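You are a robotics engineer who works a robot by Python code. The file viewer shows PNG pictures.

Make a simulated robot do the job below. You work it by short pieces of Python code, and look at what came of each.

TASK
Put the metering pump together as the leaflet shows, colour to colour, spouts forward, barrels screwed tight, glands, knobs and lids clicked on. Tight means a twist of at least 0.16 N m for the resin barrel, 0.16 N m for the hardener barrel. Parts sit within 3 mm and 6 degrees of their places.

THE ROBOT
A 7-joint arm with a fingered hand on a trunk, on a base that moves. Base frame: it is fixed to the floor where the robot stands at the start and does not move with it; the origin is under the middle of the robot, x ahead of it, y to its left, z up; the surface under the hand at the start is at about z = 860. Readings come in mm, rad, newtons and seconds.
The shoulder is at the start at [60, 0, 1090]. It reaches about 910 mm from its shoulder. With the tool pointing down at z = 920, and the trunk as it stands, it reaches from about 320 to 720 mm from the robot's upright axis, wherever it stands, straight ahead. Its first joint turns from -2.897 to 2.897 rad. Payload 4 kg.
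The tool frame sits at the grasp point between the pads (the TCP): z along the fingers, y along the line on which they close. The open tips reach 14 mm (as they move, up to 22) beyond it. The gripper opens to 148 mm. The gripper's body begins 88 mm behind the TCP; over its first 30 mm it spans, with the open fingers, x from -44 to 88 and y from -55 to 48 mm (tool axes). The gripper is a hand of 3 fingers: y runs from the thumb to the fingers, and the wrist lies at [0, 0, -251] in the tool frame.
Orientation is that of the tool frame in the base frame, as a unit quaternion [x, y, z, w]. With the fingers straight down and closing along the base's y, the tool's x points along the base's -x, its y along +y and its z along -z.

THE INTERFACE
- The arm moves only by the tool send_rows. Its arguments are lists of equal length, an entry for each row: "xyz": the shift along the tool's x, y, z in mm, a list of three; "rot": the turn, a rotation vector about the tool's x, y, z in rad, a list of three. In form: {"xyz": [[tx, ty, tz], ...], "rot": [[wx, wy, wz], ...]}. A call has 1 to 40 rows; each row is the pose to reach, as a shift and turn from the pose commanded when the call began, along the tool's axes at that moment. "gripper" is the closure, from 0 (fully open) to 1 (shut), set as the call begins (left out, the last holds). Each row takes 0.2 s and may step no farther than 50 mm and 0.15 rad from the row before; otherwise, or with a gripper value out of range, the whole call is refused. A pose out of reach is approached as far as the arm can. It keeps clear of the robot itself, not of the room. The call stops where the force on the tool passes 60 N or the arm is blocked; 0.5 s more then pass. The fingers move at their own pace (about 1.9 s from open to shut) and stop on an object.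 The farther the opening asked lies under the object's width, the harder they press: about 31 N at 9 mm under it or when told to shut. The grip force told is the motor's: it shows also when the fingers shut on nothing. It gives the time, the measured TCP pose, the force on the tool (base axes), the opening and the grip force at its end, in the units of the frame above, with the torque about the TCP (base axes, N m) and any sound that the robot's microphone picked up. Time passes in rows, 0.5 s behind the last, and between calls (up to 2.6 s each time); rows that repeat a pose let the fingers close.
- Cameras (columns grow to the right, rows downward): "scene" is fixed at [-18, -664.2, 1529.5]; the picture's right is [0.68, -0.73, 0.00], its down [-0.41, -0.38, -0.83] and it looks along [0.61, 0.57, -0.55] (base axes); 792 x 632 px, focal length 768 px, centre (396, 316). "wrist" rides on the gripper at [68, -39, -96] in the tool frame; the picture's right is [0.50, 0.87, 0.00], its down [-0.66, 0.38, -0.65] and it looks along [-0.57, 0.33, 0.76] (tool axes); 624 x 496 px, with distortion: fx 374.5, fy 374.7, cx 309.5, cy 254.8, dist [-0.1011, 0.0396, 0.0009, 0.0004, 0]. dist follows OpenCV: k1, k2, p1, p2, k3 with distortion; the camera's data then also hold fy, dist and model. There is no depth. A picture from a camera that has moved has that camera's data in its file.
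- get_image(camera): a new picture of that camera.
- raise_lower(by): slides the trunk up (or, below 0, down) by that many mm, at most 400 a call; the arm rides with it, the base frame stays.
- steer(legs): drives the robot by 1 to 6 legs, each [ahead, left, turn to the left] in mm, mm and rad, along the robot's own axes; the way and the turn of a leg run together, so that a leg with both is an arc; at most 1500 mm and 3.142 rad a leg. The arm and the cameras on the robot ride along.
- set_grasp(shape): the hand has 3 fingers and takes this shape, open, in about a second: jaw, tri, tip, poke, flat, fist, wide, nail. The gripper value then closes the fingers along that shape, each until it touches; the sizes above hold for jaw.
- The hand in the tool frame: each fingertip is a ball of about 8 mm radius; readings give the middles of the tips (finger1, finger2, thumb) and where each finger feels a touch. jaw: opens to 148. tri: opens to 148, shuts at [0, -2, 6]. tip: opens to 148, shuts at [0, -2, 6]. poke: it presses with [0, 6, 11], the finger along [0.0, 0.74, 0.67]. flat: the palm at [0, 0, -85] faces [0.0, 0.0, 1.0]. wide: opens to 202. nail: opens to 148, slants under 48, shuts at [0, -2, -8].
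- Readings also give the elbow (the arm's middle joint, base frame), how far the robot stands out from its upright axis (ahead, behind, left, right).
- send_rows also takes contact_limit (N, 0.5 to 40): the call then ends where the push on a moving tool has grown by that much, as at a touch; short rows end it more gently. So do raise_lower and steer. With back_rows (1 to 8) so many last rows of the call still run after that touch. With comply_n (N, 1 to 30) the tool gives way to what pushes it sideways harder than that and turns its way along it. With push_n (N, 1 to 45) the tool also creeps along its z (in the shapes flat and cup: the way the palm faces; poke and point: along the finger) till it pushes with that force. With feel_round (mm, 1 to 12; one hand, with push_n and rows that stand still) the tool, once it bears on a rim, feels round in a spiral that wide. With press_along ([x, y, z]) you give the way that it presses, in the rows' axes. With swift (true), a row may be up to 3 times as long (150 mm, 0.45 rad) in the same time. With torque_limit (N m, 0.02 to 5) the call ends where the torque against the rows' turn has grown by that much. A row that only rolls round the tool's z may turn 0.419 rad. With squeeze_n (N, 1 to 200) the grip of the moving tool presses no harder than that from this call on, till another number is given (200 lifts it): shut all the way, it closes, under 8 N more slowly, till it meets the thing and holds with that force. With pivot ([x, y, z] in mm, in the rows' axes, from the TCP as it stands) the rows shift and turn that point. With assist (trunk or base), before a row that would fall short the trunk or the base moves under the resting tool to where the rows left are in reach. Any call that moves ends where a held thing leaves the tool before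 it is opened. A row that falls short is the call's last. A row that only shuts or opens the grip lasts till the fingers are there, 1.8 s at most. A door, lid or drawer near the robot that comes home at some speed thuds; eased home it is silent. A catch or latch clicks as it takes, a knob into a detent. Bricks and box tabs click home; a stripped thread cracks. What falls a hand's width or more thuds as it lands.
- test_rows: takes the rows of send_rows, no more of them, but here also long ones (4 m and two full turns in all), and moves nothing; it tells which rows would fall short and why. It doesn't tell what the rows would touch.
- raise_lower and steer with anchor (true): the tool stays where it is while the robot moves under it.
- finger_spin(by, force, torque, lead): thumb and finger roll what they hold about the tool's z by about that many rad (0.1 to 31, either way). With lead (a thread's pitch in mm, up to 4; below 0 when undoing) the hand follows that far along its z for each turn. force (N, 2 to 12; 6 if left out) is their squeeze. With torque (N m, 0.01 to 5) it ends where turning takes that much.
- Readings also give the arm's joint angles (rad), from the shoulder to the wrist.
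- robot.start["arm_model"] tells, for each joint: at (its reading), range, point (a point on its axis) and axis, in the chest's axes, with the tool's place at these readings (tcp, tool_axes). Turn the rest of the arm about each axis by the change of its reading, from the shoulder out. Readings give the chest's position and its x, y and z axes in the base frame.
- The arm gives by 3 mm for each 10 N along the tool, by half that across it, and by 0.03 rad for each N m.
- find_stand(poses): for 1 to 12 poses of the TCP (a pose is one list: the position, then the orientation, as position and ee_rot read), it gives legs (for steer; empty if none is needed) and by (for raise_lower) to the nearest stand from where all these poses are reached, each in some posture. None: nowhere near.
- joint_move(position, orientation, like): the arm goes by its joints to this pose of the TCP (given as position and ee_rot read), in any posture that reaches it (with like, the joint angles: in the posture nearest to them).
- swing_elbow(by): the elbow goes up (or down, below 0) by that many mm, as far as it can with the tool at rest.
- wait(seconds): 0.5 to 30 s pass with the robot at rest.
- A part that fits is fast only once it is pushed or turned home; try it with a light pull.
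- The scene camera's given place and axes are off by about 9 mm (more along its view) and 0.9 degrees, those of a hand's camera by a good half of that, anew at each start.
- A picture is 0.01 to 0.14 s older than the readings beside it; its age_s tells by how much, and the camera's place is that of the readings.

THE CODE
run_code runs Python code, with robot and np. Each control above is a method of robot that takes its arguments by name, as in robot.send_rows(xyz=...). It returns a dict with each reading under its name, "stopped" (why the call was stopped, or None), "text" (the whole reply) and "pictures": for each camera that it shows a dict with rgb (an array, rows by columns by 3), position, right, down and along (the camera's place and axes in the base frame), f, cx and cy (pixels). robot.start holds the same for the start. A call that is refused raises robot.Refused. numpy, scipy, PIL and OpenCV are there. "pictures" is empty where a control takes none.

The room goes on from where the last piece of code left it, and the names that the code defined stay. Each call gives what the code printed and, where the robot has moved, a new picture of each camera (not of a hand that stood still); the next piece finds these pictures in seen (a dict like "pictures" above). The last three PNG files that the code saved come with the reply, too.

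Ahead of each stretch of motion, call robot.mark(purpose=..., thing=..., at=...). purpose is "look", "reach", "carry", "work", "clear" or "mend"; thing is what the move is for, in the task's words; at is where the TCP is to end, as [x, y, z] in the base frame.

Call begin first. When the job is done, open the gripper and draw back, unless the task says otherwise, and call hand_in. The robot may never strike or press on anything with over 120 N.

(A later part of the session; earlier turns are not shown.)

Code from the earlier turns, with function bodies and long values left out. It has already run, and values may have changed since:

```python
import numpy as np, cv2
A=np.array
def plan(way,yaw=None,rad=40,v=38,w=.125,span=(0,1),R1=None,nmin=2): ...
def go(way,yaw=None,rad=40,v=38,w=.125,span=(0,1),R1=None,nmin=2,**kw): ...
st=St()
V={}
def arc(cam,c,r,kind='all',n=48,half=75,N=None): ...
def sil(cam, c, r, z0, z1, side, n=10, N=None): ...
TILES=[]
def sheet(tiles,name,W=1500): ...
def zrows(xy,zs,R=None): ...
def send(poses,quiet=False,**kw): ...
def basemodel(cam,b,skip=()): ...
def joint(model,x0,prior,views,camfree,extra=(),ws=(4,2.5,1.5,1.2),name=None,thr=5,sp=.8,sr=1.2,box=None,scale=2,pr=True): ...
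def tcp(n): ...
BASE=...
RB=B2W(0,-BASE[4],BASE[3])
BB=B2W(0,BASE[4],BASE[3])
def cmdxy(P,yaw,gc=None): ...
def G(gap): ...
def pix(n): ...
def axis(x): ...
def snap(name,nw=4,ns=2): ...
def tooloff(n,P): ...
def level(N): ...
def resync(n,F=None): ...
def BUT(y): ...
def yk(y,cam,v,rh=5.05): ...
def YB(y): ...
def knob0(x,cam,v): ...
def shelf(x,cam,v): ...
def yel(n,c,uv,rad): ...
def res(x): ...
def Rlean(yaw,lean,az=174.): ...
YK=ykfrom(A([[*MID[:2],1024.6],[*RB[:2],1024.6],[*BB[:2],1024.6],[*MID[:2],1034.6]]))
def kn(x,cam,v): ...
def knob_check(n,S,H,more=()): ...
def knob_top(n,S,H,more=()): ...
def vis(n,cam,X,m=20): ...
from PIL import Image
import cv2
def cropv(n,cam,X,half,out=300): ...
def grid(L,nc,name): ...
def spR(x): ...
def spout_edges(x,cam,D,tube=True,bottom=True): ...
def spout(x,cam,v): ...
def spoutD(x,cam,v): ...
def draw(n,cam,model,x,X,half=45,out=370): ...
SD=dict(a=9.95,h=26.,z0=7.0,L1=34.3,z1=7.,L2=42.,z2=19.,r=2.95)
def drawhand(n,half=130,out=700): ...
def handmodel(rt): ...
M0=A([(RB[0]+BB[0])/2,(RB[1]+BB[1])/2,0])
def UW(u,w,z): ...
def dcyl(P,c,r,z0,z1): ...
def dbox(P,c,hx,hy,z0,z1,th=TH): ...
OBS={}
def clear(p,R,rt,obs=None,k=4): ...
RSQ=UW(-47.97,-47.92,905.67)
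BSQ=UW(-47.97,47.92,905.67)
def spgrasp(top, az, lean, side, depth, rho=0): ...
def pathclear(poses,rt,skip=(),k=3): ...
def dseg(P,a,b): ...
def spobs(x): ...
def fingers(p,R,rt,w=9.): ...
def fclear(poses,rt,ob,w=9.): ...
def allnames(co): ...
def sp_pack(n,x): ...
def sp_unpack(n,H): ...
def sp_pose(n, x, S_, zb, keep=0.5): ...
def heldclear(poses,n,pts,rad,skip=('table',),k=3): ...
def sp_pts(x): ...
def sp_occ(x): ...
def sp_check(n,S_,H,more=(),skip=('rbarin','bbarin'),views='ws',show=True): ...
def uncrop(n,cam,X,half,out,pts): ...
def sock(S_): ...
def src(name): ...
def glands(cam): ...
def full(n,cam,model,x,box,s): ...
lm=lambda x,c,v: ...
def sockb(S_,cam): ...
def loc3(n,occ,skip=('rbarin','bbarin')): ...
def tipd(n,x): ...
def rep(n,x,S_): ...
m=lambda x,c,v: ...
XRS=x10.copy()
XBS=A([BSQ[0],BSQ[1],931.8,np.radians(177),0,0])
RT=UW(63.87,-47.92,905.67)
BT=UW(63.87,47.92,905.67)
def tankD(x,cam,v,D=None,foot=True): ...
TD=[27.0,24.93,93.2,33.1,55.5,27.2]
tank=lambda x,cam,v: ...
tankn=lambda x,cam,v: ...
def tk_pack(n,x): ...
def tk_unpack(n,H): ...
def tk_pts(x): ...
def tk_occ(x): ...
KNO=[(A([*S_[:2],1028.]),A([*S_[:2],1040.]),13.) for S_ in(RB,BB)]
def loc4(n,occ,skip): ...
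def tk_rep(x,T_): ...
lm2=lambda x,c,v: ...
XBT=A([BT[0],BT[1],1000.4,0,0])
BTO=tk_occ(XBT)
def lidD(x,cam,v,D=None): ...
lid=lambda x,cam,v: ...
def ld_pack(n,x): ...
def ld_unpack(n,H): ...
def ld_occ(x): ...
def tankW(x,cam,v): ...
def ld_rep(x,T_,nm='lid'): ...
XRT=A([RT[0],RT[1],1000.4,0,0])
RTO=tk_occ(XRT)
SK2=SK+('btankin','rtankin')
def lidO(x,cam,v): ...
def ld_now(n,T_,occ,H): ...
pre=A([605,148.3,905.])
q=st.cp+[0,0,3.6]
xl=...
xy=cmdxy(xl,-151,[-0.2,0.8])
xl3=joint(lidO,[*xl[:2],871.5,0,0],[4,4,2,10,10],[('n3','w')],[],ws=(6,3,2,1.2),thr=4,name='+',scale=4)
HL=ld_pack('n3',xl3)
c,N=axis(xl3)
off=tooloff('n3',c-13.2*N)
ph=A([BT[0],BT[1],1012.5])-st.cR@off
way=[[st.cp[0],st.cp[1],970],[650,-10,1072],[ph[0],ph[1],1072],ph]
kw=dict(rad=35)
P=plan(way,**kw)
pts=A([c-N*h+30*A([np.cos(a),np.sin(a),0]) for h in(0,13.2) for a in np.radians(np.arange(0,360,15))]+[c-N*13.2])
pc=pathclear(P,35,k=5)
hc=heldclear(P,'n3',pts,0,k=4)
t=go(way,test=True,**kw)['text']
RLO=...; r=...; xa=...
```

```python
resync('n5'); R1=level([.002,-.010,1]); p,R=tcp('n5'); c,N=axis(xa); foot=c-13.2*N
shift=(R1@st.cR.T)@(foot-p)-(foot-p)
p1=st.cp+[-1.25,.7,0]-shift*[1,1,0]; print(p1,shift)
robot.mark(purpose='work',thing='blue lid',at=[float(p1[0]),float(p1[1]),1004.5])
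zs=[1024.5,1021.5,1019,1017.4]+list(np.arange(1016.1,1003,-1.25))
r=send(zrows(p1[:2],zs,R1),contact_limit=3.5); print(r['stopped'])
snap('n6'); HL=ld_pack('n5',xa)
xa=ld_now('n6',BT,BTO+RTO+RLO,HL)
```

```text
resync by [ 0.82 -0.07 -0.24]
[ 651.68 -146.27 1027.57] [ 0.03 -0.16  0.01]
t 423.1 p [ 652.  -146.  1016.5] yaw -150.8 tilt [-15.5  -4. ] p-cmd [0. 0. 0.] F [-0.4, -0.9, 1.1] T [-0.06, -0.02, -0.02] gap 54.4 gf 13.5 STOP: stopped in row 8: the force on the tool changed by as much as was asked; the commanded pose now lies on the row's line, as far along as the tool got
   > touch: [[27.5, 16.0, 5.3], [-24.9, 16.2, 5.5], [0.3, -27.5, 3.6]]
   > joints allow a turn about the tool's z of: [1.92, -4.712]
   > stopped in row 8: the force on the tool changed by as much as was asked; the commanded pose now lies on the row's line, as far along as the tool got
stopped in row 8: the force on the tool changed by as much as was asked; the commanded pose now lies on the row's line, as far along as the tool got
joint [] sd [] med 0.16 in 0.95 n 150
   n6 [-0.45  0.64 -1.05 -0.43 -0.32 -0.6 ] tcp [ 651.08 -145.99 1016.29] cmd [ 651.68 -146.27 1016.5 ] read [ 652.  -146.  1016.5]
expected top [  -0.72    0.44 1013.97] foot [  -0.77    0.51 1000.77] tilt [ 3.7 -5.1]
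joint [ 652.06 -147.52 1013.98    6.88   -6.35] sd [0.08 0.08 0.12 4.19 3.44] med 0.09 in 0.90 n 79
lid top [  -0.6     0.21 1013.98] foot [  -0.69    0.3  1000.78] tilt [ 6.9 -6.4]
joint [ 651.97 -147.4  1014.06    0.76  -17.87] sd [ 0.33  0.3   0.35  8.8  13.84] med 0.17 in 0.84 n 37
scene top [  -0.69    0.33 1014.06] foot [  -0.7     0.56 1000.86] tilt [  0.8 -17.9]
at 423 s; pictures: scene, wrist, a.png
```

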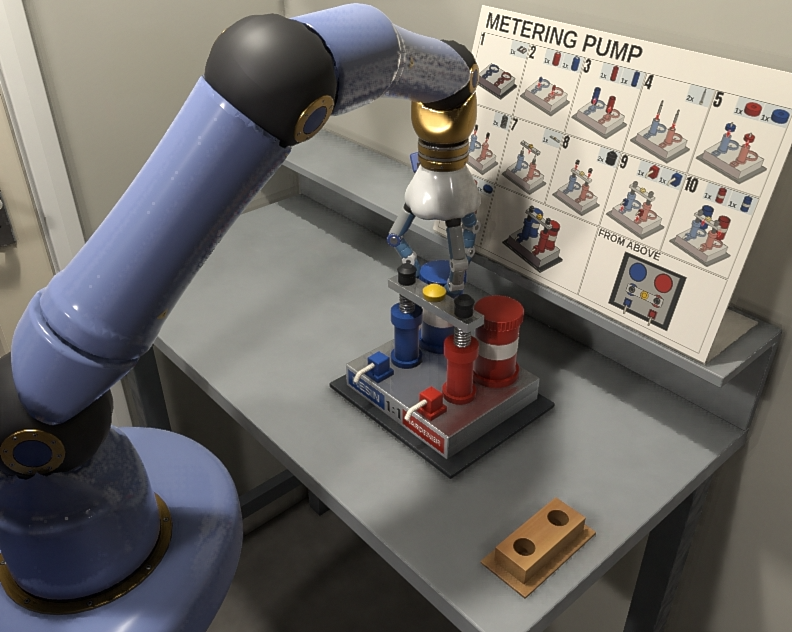

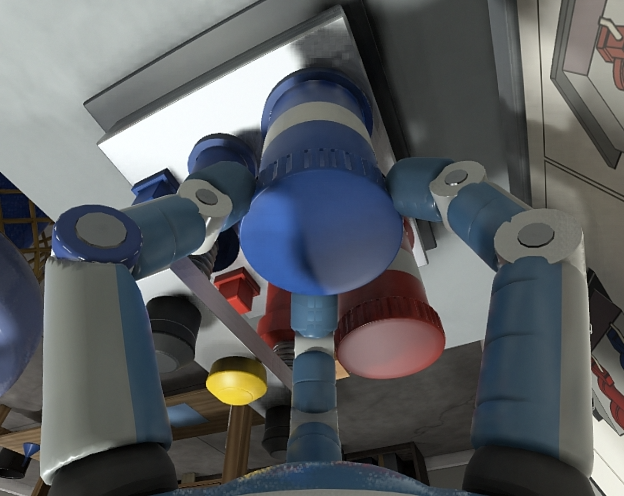

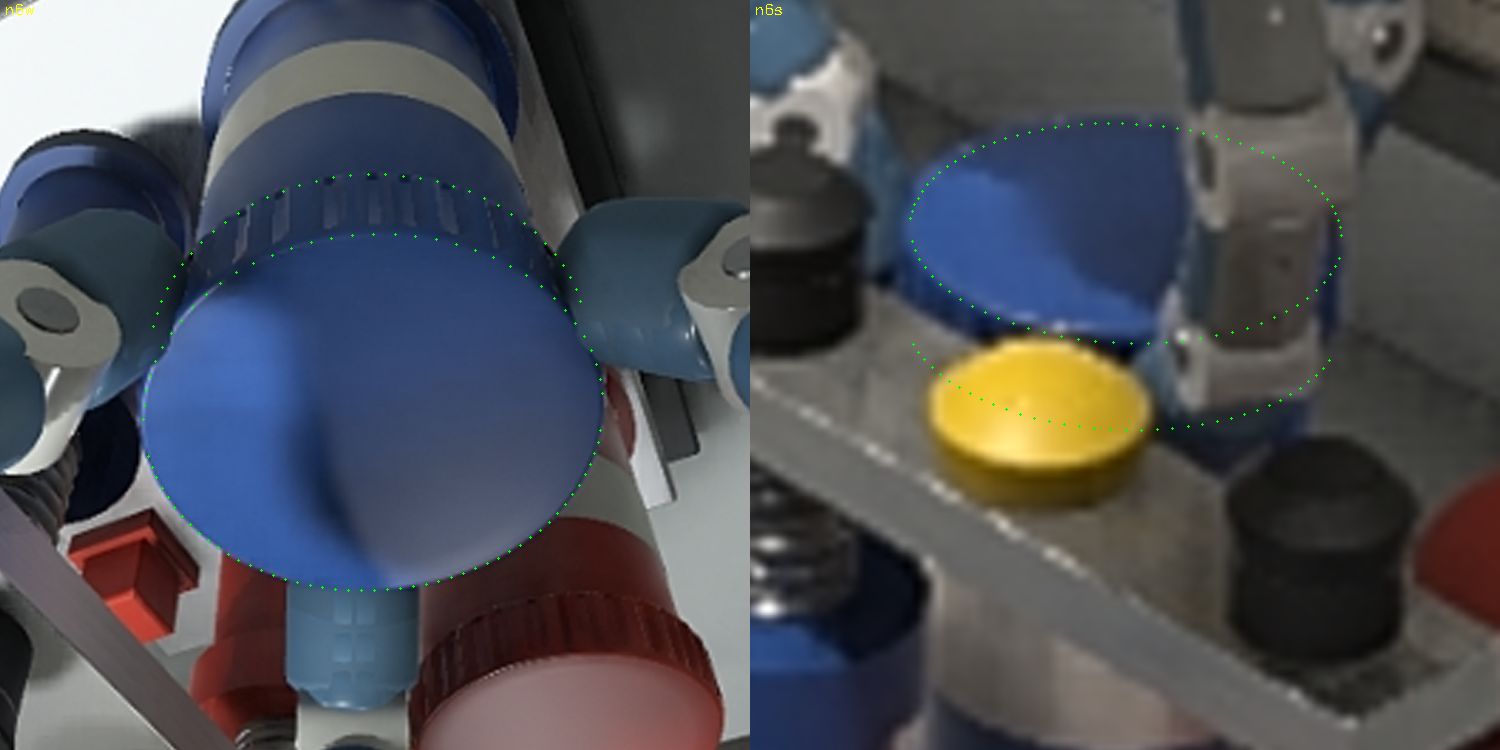

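```python
n='n6'
def tankB(x,cam,v):
    ro,ri,H,b1,b2,rb=TD; c,N=axis(x[:5])
    L=[arc(cam,c-N*b1,rb,'near',n=80,half=62,N=N),arc(cam,c-N*b2,rb,'near',n=80,half=62,N=N)]
    for s in(1,-1): L+=[sil(cam,c,ro,c[2]-b1+3,c[2]-6,s,16,N),sil(cam,c,ro,c[2]-H+16,c[2]-b2-3,s,8,N)]
    return L
for nn,T_,X0,oc in(('n6',BT,XBT,[]),('n5',BT,XBT,[]),('l5',RT,XRT,BTO),('l6',RT,XRT,BTO),('l7',RT,XRT,BTO)):
    xk=joint(tankB,X0,[1,1,.05,1.5,1.5],[(nn,'w')],[],oc,ws=(3,2,1.2),thr=4,pr=False)
    x=ld_unpack(nn,ld_pack('n6',xa)); xo=joint(lidO,x,[2,2,1.5,10,10],[(nn,'w')],[],ws=(4,3,2,1.2),thr=4,pr=False)
    c,N=axis(xo); print(nn,'tank',(xk[:2]-T_[:2]).round(2),'lid foot - tank',((c-13.2*N)-xk[:3]).round(2),xo[3:].round(0))
T=[];F=[]
for i in range(4):
    r=robot.wait(seconds=0.5); T.append(r['torque']); F.append(r['mean force'] if 'mean force' in r else r['ft_force'])
print(np.mean(T,0),np.mean(F,0),T,F)
```

```text
n6 tank [-0.61 -0.28] lid foot - tank [-0.09  0.57  0.36] [ 7. -6.]
n5 tank [-0.42 -0.08] lid foot - tank [ 1.53 -0.28 11.31] [  9. -22.]
l5 tank [0.38 0.28] lid foot - tank [ 0.24 -0.73 11.53] [23.  4.]
l6 tank [0.26 0.72] lid foot - tank [-0.12  0.26 -9.  ] [-12.   4.]
l7 tank [0.23 0.61] lid foot - tank [ -0.55  -0.4  -10.9 ] [12. -6.]
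[-0.03 -0.03  0.  ] [-0.04  0.04  1.29] [[-0.02, -0.01, 0.01], [-0.01, -0.03, 0.0], [-0.06, -0.03, 0.01], [-0.04, -0.04, -0.02]] [[0.08, -0.22, 1.21], [-0.28, 0.21, 1.36], [-0.02, -0.14, 1.09], [0.07, 0.3, 1.48]]
at 425 s; pictures: scene, wrist
```

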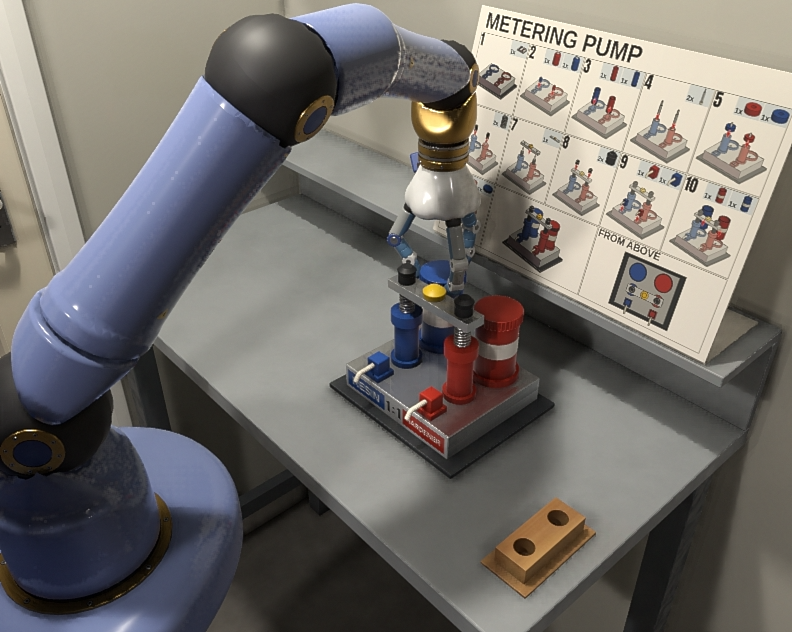

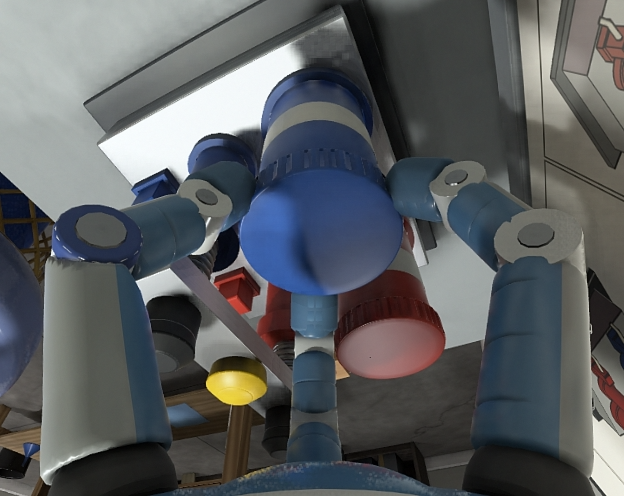

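```python
resync('n6',[0,0,1.2]); p1=st.cp+[.2,-.75,0]; z=st.cp[2]
robot.mark(purpose='work',thing='blue lid',at=[float(p1[0]),float(p1[1]),1004.5])
rows=[((st.cp+p1)/2+[0,0,.9],st.cR),(p1+[0,0,1.0],st.cR)]+zrows(p1[:2],[z+.3]+list(np.arange(z-.7,1004,-1.2)))
r=send(rows,contact_limit=3.5); print(r['stopped'])
snap('n7'); HL=ld_pack('n6',xa)
xa=ld_now('n7',BT,BTO+RTO+RLO,HL)
xk=joint(tankB,XBT,[1,1,.05,1.5,1.5],[('n7','w')],[],ws=(3,2,1.2),thr=4,pr=False); c,N=axis(xa); print('tank',xk[:2]-BT[:2],'lid-tank',c-13.2*N-xk[:3])
```

```text
resync by [-0.6   0.28 -0.17]
t 428.4 p [ 651.7 -147.  1006.9] yaw -150.8 tilt [-12.1  -1.1] p-cmd [0. 0. 0.] F [-0.6, 1.2, 2.3] T [-0.04, 0.03, 0.0] gap 53.9 gf 14.6 STOP: stopped in row 13: the force on the tool changed by as much as was asked; the commanded pose now lies on the row's line, as far along as the tool got
   > touch: [[27.3, 15.6, 4.9], [-24.6, 15.2, 5.0], [-0.2, -27.0, 5.2]]
   > joints allow a turn about the tool's z of: [1.92, -4.712]
   > stopped in row 13: the force on the tool changed by as much as was asked; the commanded pose now lies on the row's line, as far along as the tool got
stopped in row 13: the force on the tool changed by as much as was asked; the commanded pose now lies on the row's line, as far along as the tool got
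joint [] sd [] med 0.13 in 0.93 n 176
   n7 [-0.26  0.25  0.29 -0.09 -0.86 -0.73] tcp [ 651.28 -146.79 1006.65] cmd [ 651.28 -146.74 1006.9 ] read [ 651.7 -147.  1006.9]
expected top [  -0.39   -0.59 1004.33] foot [ -0.49  -0.5  991.13] tilt [ 7.7 -6.7]
joint [ 652.26 -148.45 1004.29    8.76   -7.86] sd [0.08 0.08 0.13 4.27 3.78] med 0.18 in 0.80 n 80
lid top [  -0.39   -0.72 1004.29] foot [ -0.51  -0.61 991.09] tilt [ 8.8 -7.9]
joint [ 652.41 -148.62 1004.81   34.25  -29.9 ] sd [ 0.37  0.35  0.82 19.11 26.26] med 0.13 in 1.00 n 20
scene top [  -0.25   -0.88 1004.81] foot [ -0.7   -0.49 991.62] tilt [ 34.3 -29.9]
tank [-0.56 -0.2 ] lid-tank [ 0.05 -0.42 -9.32]
at 428 s; pictures: scene, wrist, a.png
```

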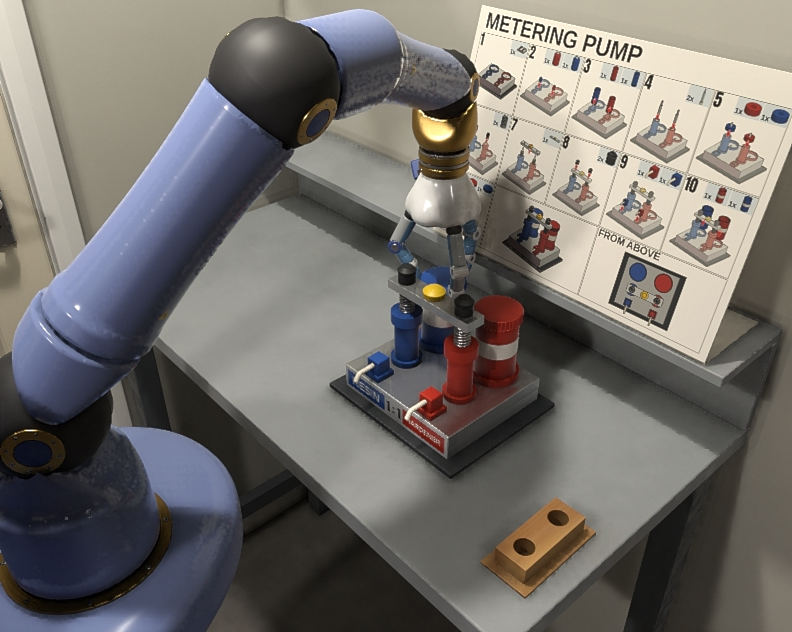

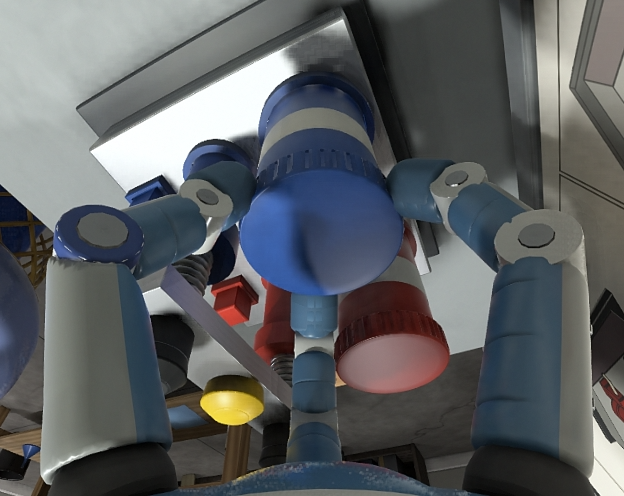

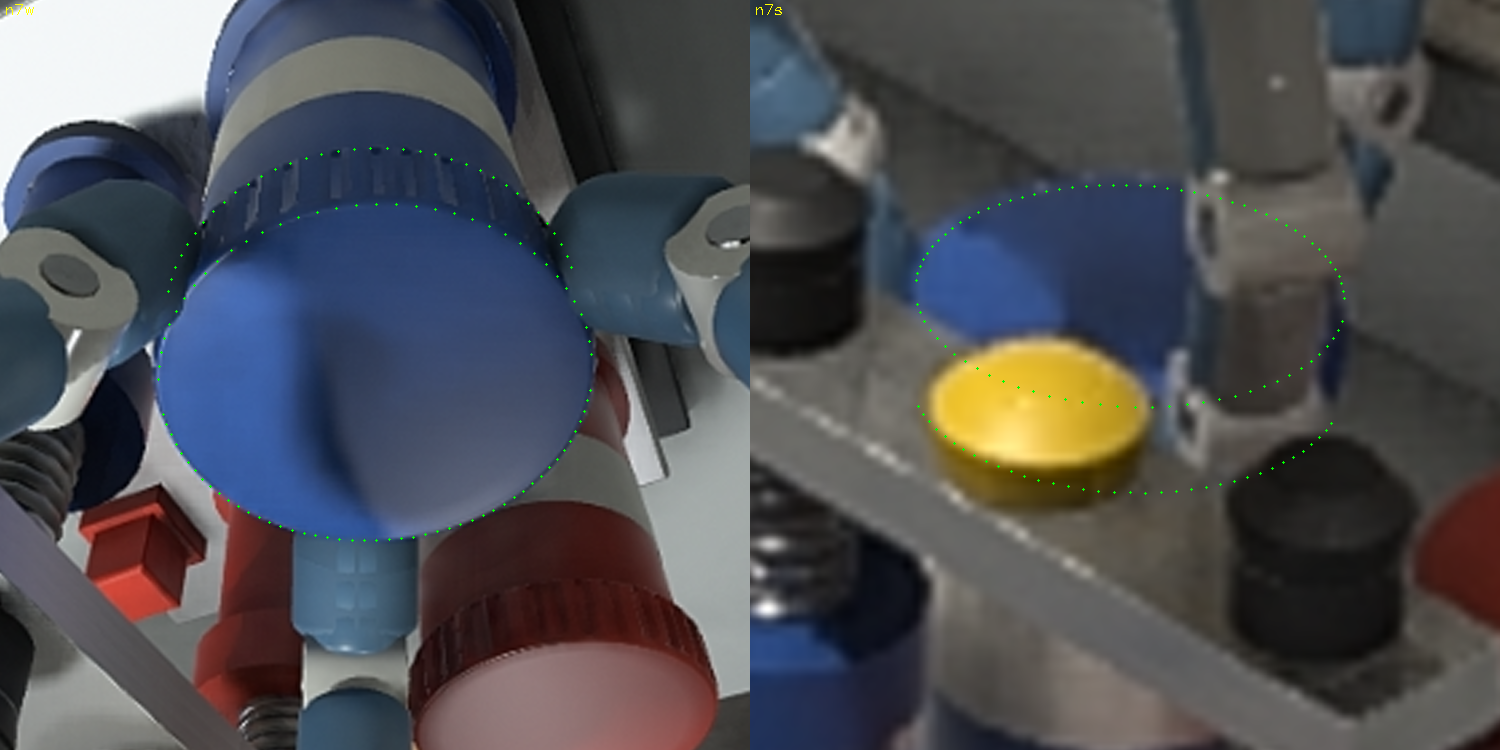

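```python
resync('n7',[0,0,2]); z=st.cp[2]; xy=st.cp[:2]+[0,.1]
r=send(zrows(xy,[z-d for d in(1,2,3,4,5,5.6,5.6)]),contact_limit=14); print(r['stopped'])
snap('n8'); HL=ld_pack('n7',xa); xa=ld_now('n8',BT,BTO+RTO+RLO,HL)
```

```text
resync by [ 0.   -0.05 -0.45]
t 429.9 p [ 652.2 -146.  1006.3] yaw -150.8 tilt [-13.   -5.5] p-cmd [0.92 0.69 5.45] F [-0.1, 0.1, 10.1] T [0.0, 0.0, -0.01] gap 54.0 gf 13.9  
   > touch: [[27.0, 16.5, 4.9], [-25.0, 16.9, 4.6], [0.2, -27.4, 4.2]]
   > joints allow a turn about the tool's z of: [1.92, -4.712]
None
joint [] sd [] med 0.14 in 0.91 n 180
   n8 [-0.25 -0.5  -0.2  -0.53 -0.01 -1.34] tcp [ 651.1  -146.61 1005.64] cmd [ 651.28 -146.69 1000.85] read [ 652.2 -146.  1006.3]
expected top [  -0.58   -0.54 1003.28] foot [ -0.67  -0.44 990.08] tilt [ 6.8 -7.8]
joint [ 652.02 -148.44 1003.79    7.78   -0.04] sd [0.09 0.08 0.14 4.16 4.02] med 0.12 in 0.89 n 79
lid top [  -0.64   -0.71 1003.79] foot [ -0.74  -0.71 990.59] tilt [ 7.8 -0. ]
joint [ 652.19 -148.61 1005.51   33.48    5.55] sd [ 0.35  0.32  0.38 13.37 13.82] med 0.14 in 0.92 n 24
scene top [  -0.47   -0.88 1005.51] foot [ -0.91  -0.95 992.32] tilt [33.5  5.6]
at 430 s; pictures: scene, wrist, a.png
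```

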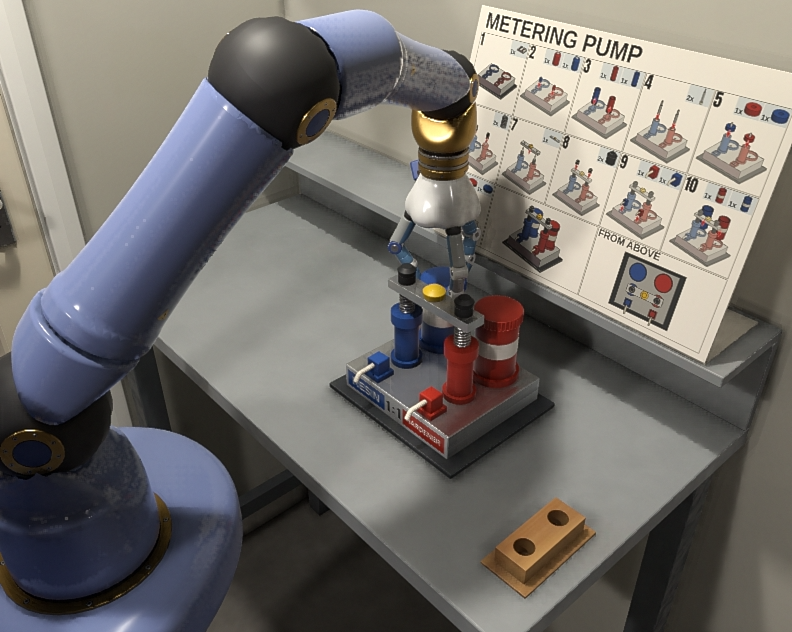

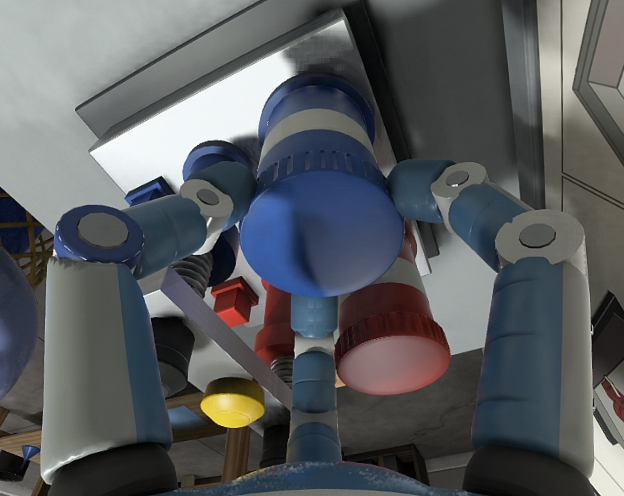

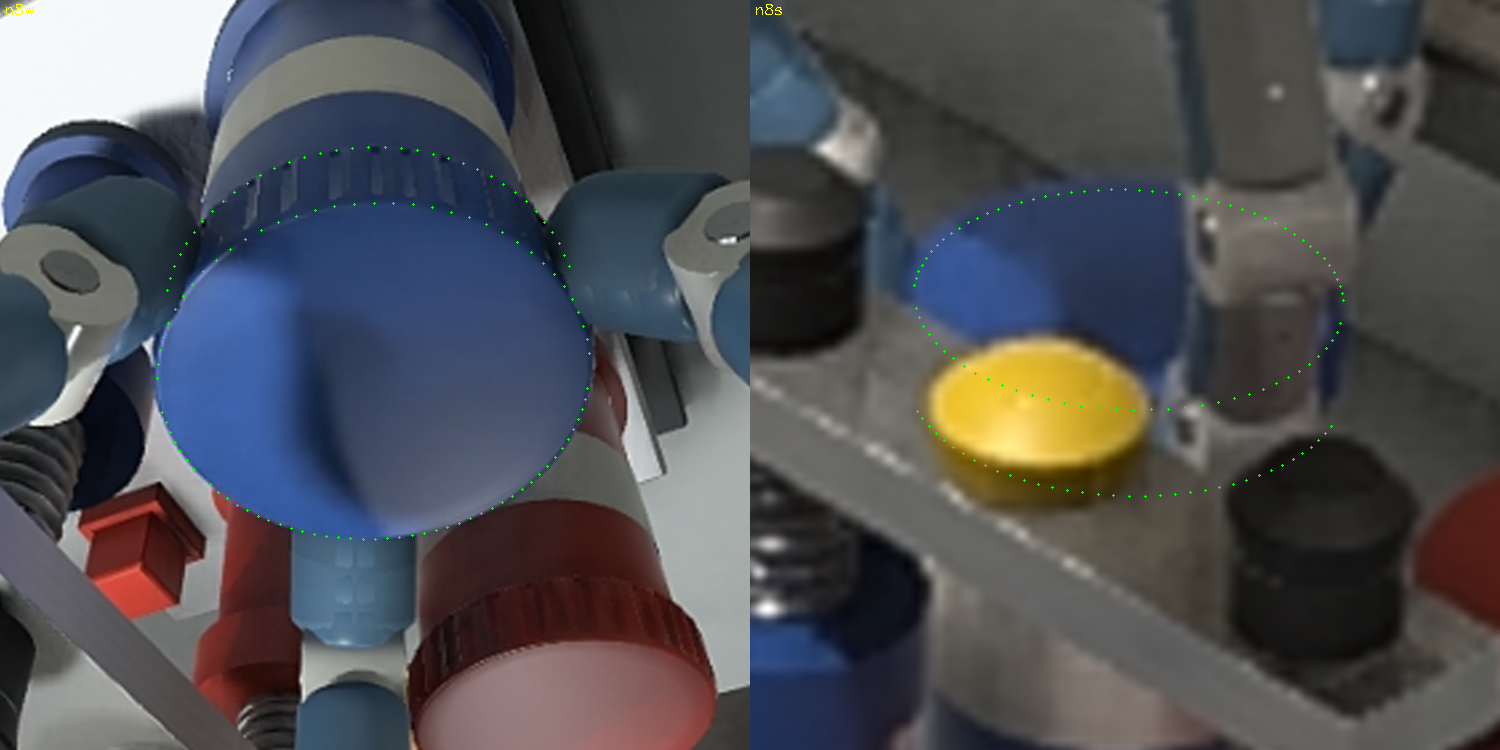

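```python
z=st.cp[2]; xy=st.cp[:2]
r=send(zrows(xy,[z-d for d in(.8,1.6,2.4,3.0,3.0)]),contact_limit=12); print(r['stopped'])
snap('n9'); HL=ld_pack('n8',xa); xa=ld_now('n9',BT,BTO+RTO+RLO,HL)
```

```text
t 431.1 p [ 651.  -147.4 1004.3] yaw -150.8 tilt [-13.   -5.5] p-cmd [-0.28 -0.71  6.45] F [-0.5, 0.6, 15.8] T [-0.04, 0.0, 0.01] gap 53.9 gf 14.1  
   > touch: [[26.9, 16.3, 4.6], [-25.4, 15.9, 5.4], [0.1, -26.7, 4.3]]
   > joints allow a turn about the tool's z of: [1.92, -4.712]
   > heard: snap
None
joint [] sd [] med 0.28 in 0.71 n 91
   n9 [ 0.12 -5.43  6.99  0.41 -0.25 -0.65] tcp [ 651.05 -146.82  996.32] cmd [ 651.28 -146.69  997.85] read [ 651.  -147.4 1004.3]
expected top [ -0.68  -0.91 994.47] foot [ -0.78  -0.88 981.27] tilt [ 7.2 -2.1]
joint [ 651.58 -148.68  994.46    9.21    4.18] sd [0.1  0.08 0.13 4.25 4.21] med 0.14 in 0.88 n 76
lid top [ -1.08  -0.95 994.46] foot [ -1.2   -1.   981.26] tilt [9.2 4.2]
joint [ 651.58 -148.66  995.38    9.39    1.34] sd [ 0.4   0.4   0.97 29.87 28.88] med 0.11 in 1.00 n 2
scene top [ -1.08  -0.93 995.38] foot [ -1.2   -0.95 982.18] tilt [9.4 1.3]
at 431 s; pictures: scene, wrist, a.png
```

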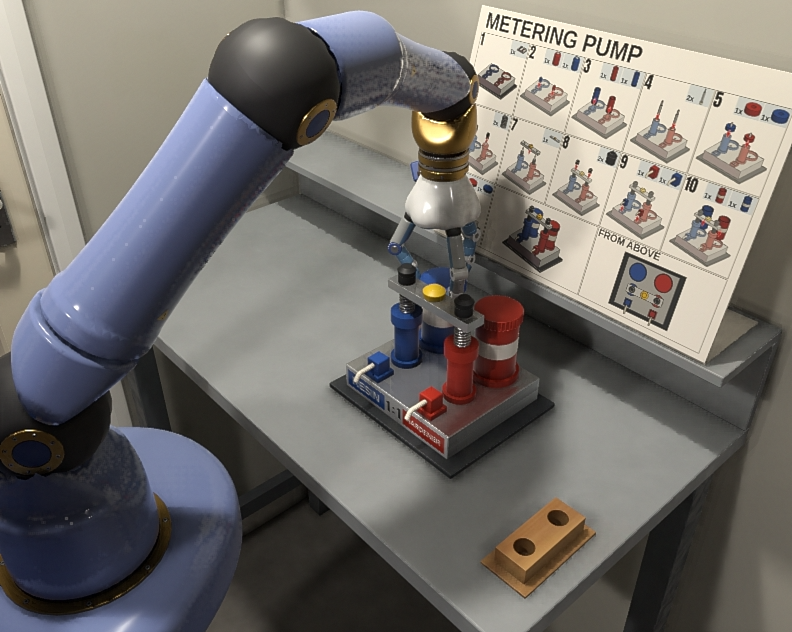

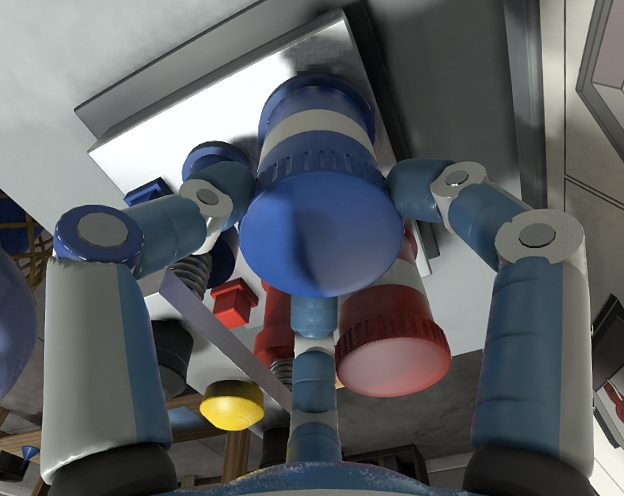

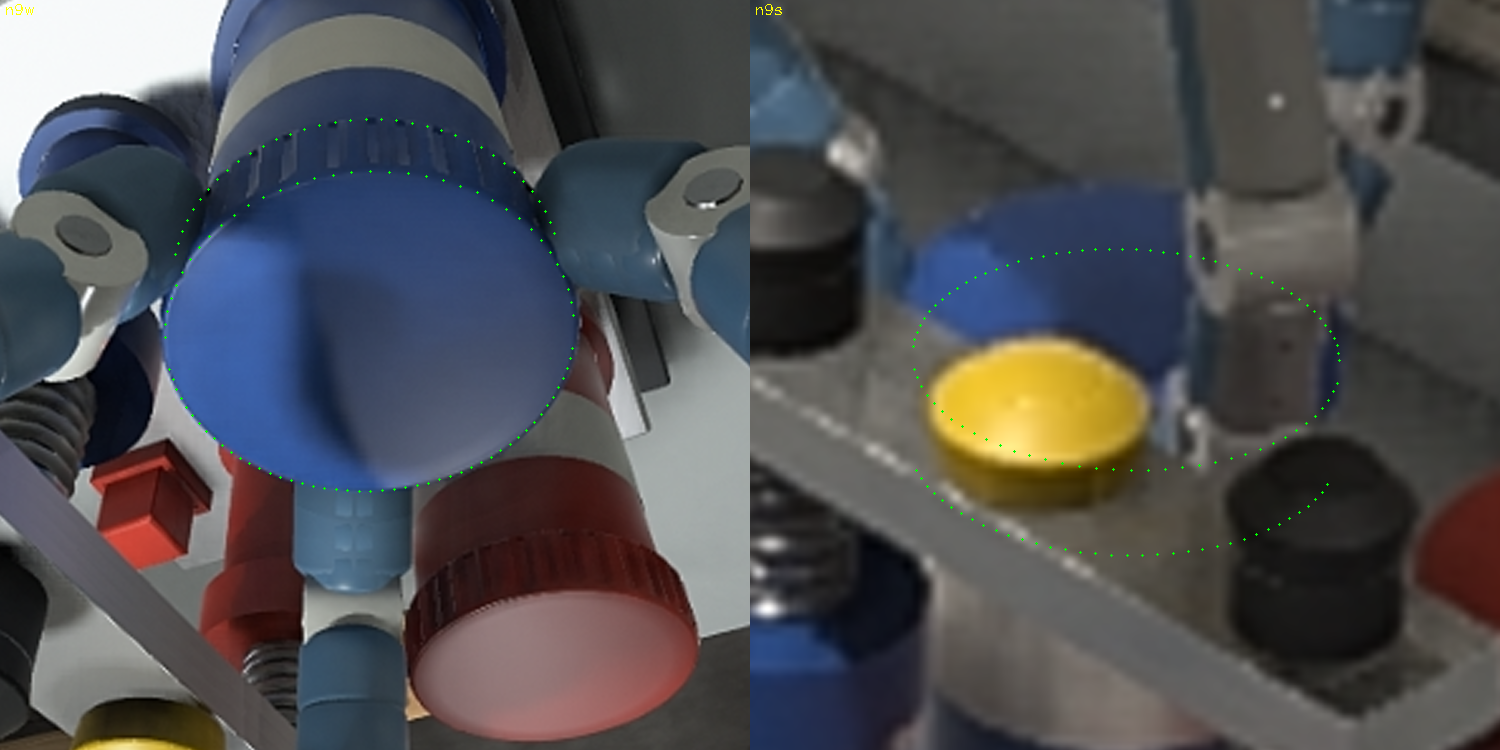

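```python
OBS['blid']=lambda P:dcyl(P,BT,30.1,990,1004)
q=st.cp+[0,0,6.4]; end=A([530,10,1110.])
robot.mark(purpose='clear',thing='blue lid',at=[float(v) for v in end])
r=send([(q-[0,0,3.5],st.cR),(q-[0,0,1.2],st.cR),(q,st.cR)])
r=send([(q,st.cR)],gripper=G(70))
way=[[q[0],q[1],1100],end]
kw=dict(yaw=-105,span=(.35,1),rad=40)
P=plan(way,**kw); pc=pathclear(P,42,k=5); print(len(P),pc)
t=go(way,test=True,**kw)['text']
if 'every row is in reach' in t and pc[0][0]>2:
    r=go(way,**kw)
    snap('fin')
    img=np.asarray(V['fin']['s']['rgb']).astype(np.uint8)
    Image.fromarray(cv2.resize(img[245:490,315:570],None,fx=5,fy=5,interpolation=cv2.INTER_CUBIC)).save('a.png')
```

```text
t 431.9 p [ 651.8 -145.8 1006.3] yaw -150.8 tilt [-14.   -1.6] p-cmd [0.52 0.89 2.05] F [-0.1, 1.2, 3.1] T [-0.03, 0.01, -0.03] gap 53.7 gf 14.2  
   > touch: [[26.9, 16.1, 4.9], [-25.5, 16.2, 5.0], [-0.4, -26.0, 5.5]]
   > joints allow a turn about the tool's z of: [1.92, -4.712]
t 433.2 p [ 651.8 -147.1 1004. ] yaw -150.8 tilt [-14.   -1.6] p-cmd [ 0.52 -0.41 -0.25] F [-0.2, 0.1, -0.4] T [0.06, -0.04, 0.01] gap 70.5 gf 0.0  
   > mean force: [-0.05, 0.01, 1.51]
   > joints allow a turn about the tool's z of: [1.92, -4.712]
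13 [(2.0, 'blid', 'f10', 0), (5.5, 'btank', 'f10', 0), (11.2, 'shelf', 'f10', 0), (11.3, 'yoke', 'f21', 0), (12.6, 'rlid', 'f20', 0)]
every row is in reach
fingertips at the last pose, as now bent (base frame): [[562.0, 41.0, 1105.0], [542.0, -31.0, 1105.0], [490.0, 21.0, 1104.0]]
at 433 s; pictures: scene, wrist
```

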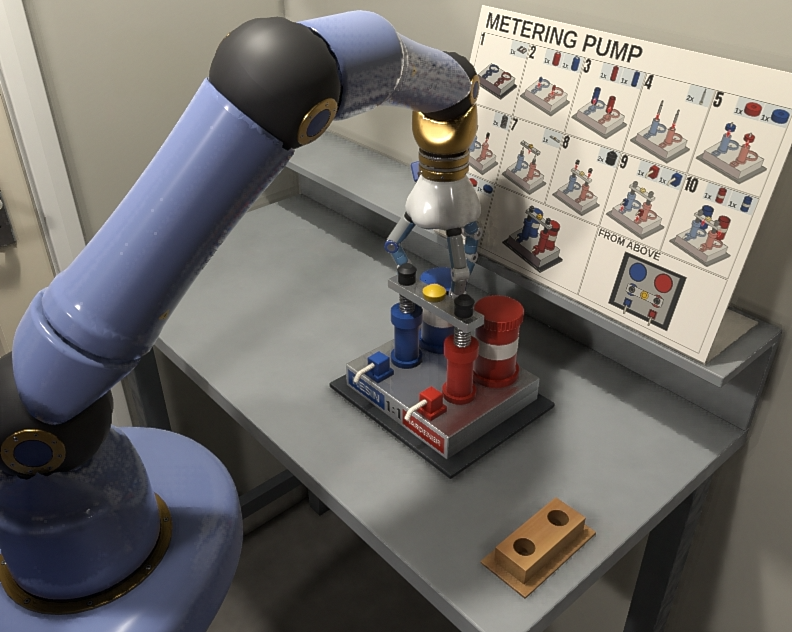

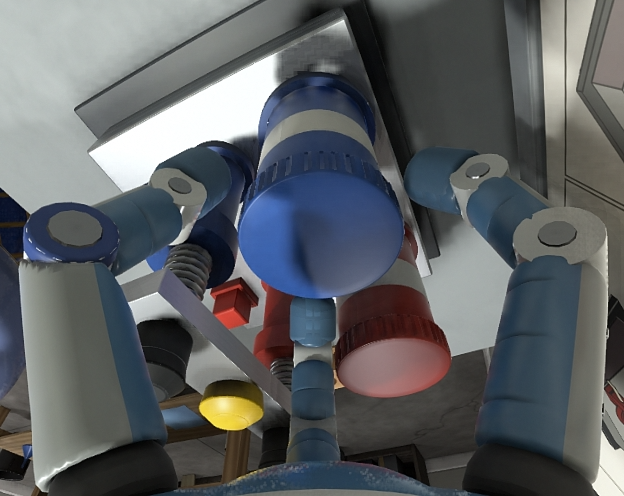

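```python
robot.mark(purpose='clear',thing='blue lid',at=[float(v) for v in end])
r=go(way,**kw)
snap('fin')
img=np.asarray(V['fin']['s']['rgb']).astype(np.uint8)
Image.fromarray(cv2.resize(img[245:490,315:570],None,fx=5,fy=5,interpolation=cv2.INTER_CUBIC)).save('a.png')
```

```text
t 436.2 p [ 530.1    9.7 1110.8] yaw -105.3 tilt [-2. -4.] p-cmd [ 0.1 -0.3  0.8] F [-0.6, -0.6, 0.0] T [-0.01, 0.0, -0.01] gap 69.9 gf 0.1  
   > joints allow a turn about the tool's z of: [2.269, -4.538]
at 436 s; pictures: scene, wrist, a.png
```

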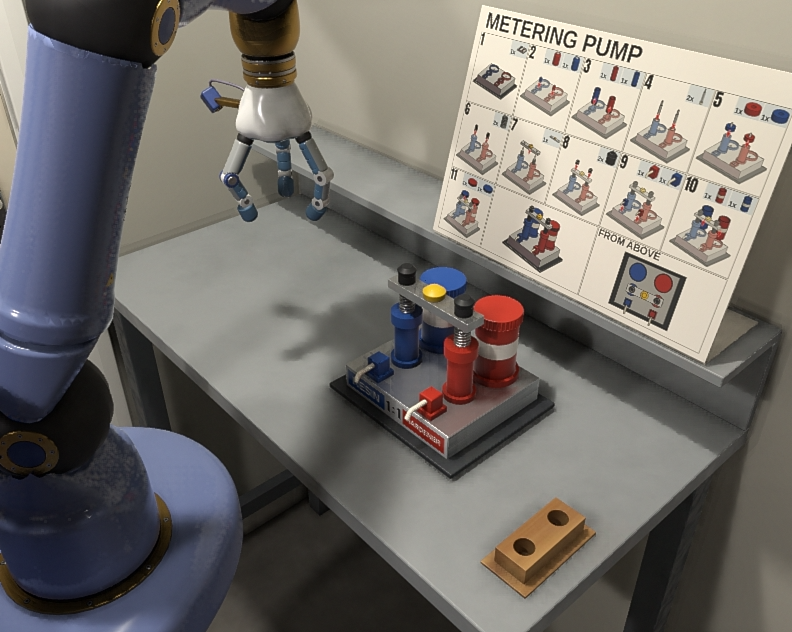

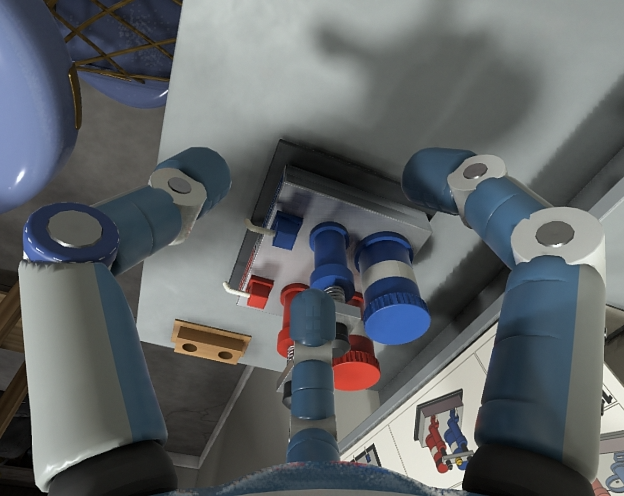

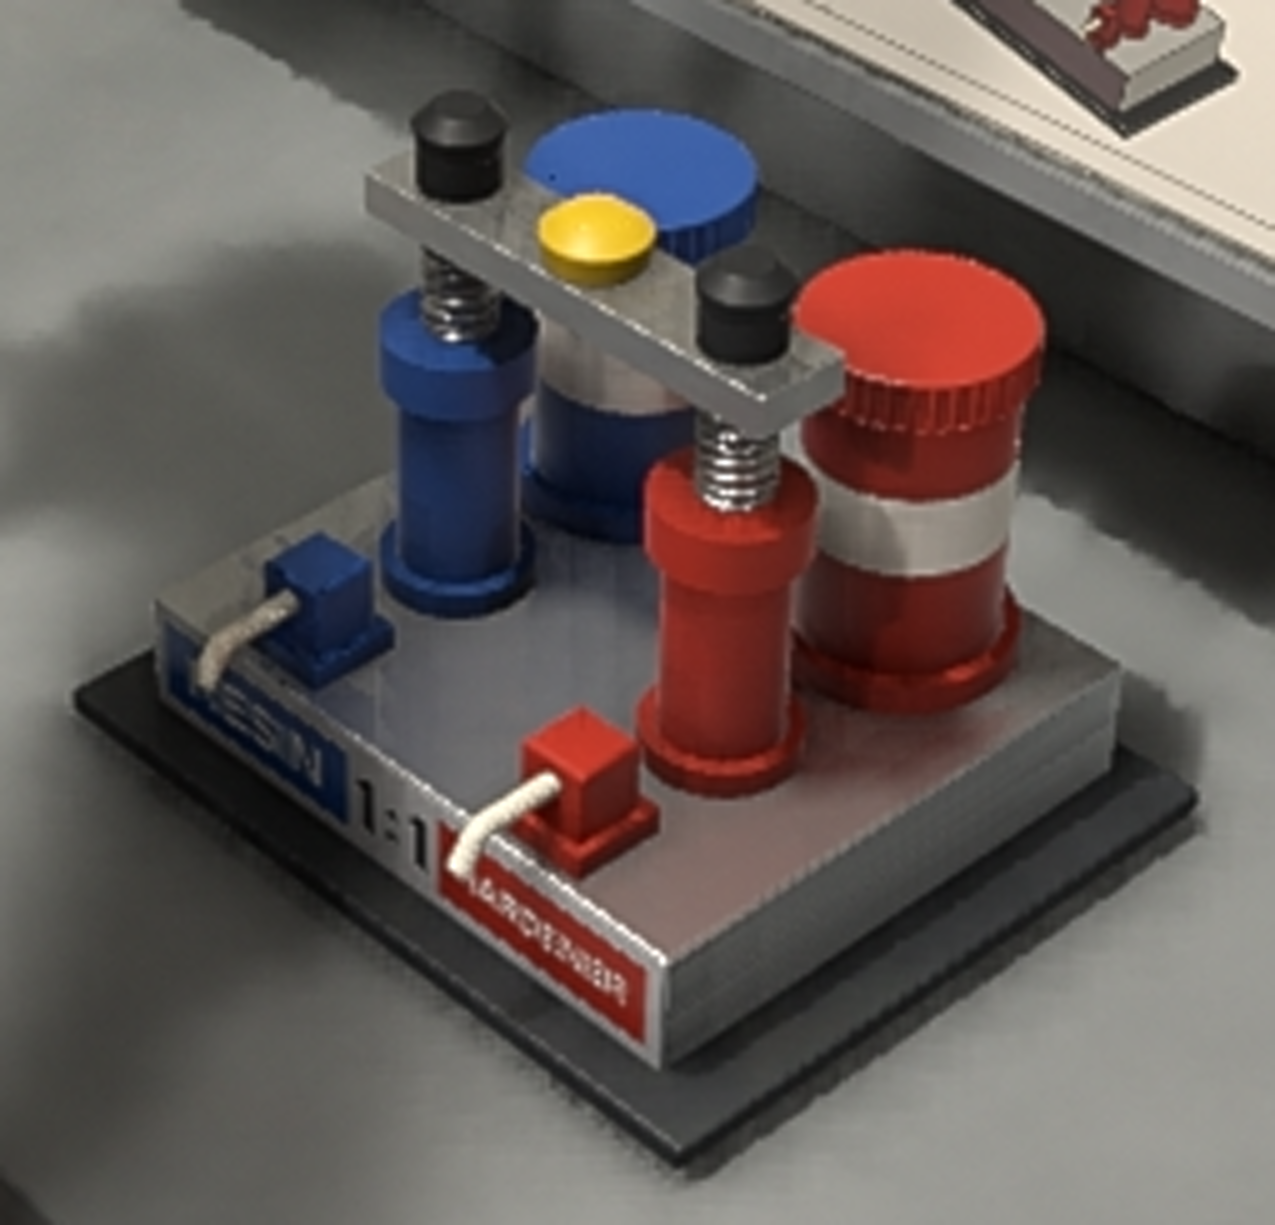

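```python
n='fin'; BLO=ld_occ(A([BT[0],BT[1],1003.5,0,0]))
loc4(n,BTO+RTO+RLO+BLO,SK2)
m=lambda x,c,v:spout_edges(x,c,SD,bottom=False)
for nm,S_,X0 in(('red spout',RSQ,XRS),('blue spout',BSQ,XBS)):
    x=joint(m,X0,[1,1,2,.05,30,30],[(n,'w'),(n,'s')],[],ws=(3,2,1.2),thr=4,pr=False)
    print(nm,'foot',(x[:3]-spR(x)[:,2]*26-S_).round(1),'turn %.1f'%(np.degrees(x[3])%360-173.98),'tilt deg',np.degrees(x[4:]*1e-3).round(1))
for nm,T_,oc in(('red lid',RT,BLO),('blue lid',BT,[])):
    x=joint(lid,[T_[0],T_[1],1003.5,0,0],[1,1,2,30,30],[(n,'w'),(n,'s')],[],YB(YK)+KNO+[(M0+[0,0,1026],M0+[0,0,1030],15)]+oc,ws=(3,2,1.2),thr=4,pr=False); ld_rep(x,T_,nm)
for nm,S_ in(('red knob',RB),('blue knob',BB)):
    x=joint(kn,[S_[0],S_[1],1047.7,0,0],[.5,.5,2,20,20],[(n,'s')],[],ws=(3,2,1.2),thr=3,pr=False); print(nm,(x[:3]-[S_[0],S_[1],0]).round(1))
a=np.asarray(V['start']['s']['rgb']).astype(np.uint8); b=np.asarray(V['fin']['s']['rgb']).astype(np.uint8)
Image.fromarray(np.hstack([a,b])).save('a.png')
```

```text
joint [] sd [] med 0.11 in 0.93 n 359
   fin [ 0.03  1.2  -0.22  0.95 -0.14  0.43] tcp [ 529.48    9.73 1110.15] cmd [ 530.   10. 1110.] read [ 530.1    9.7 1110.8]
red spout foot [-0.3 -0.3  0.8] turn 0.2 tilt deg [1.1 1.8]
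blue spout foot [-0.   0.6  0.8] turn 3.1 tilt deg [ 0.1 -2.1]
red lid top [   0.42    0.73 1003.43] foot [  0.67   0.83 990.23] tilt [-19.   -7.6]
blue lid top [  -0.33   -0.32 1003.58] foot [ -0.17  -0.3  990.38] tilt [-12.4  -1.5]
red knob [   0.1   -0.3 1047.8]
blue knob [  -0.1    0.1 1047.4]
at 436 s; pictures: a.png
```

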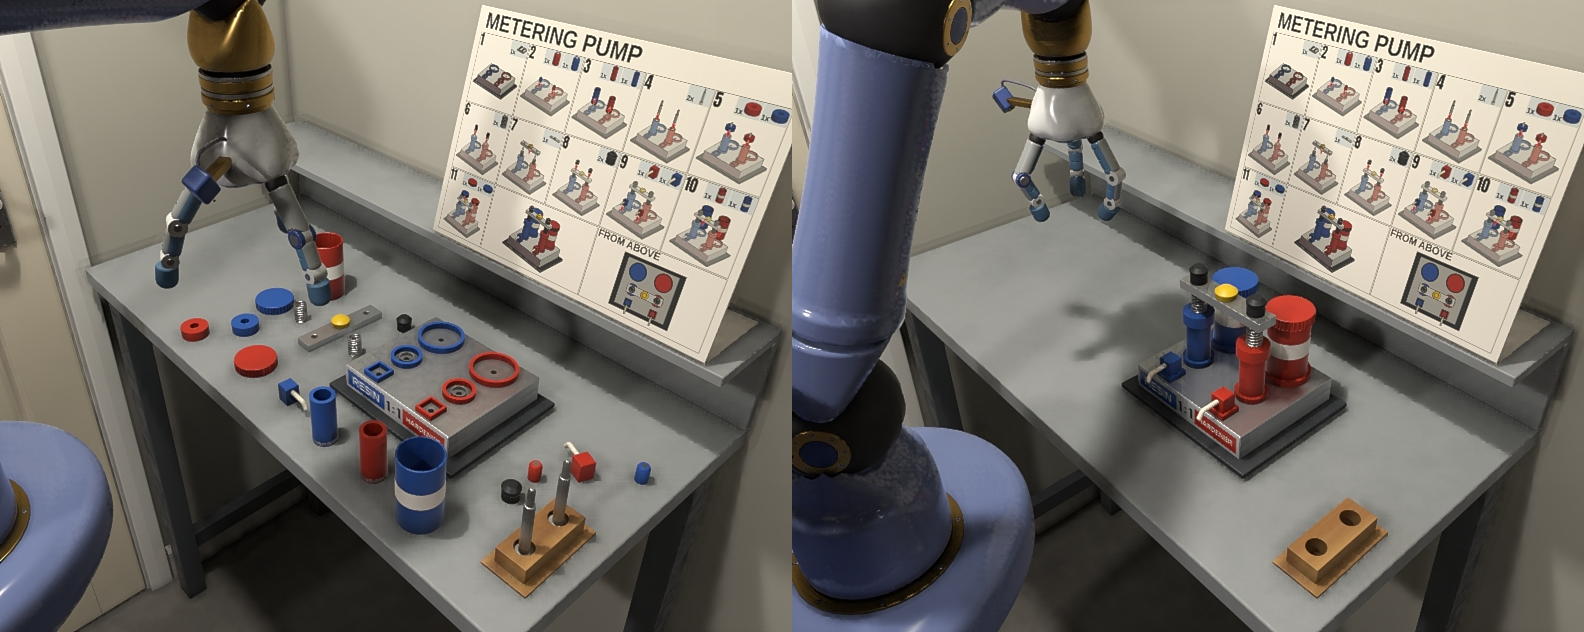

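Request:
hand_in()

```text
Handed in.
```

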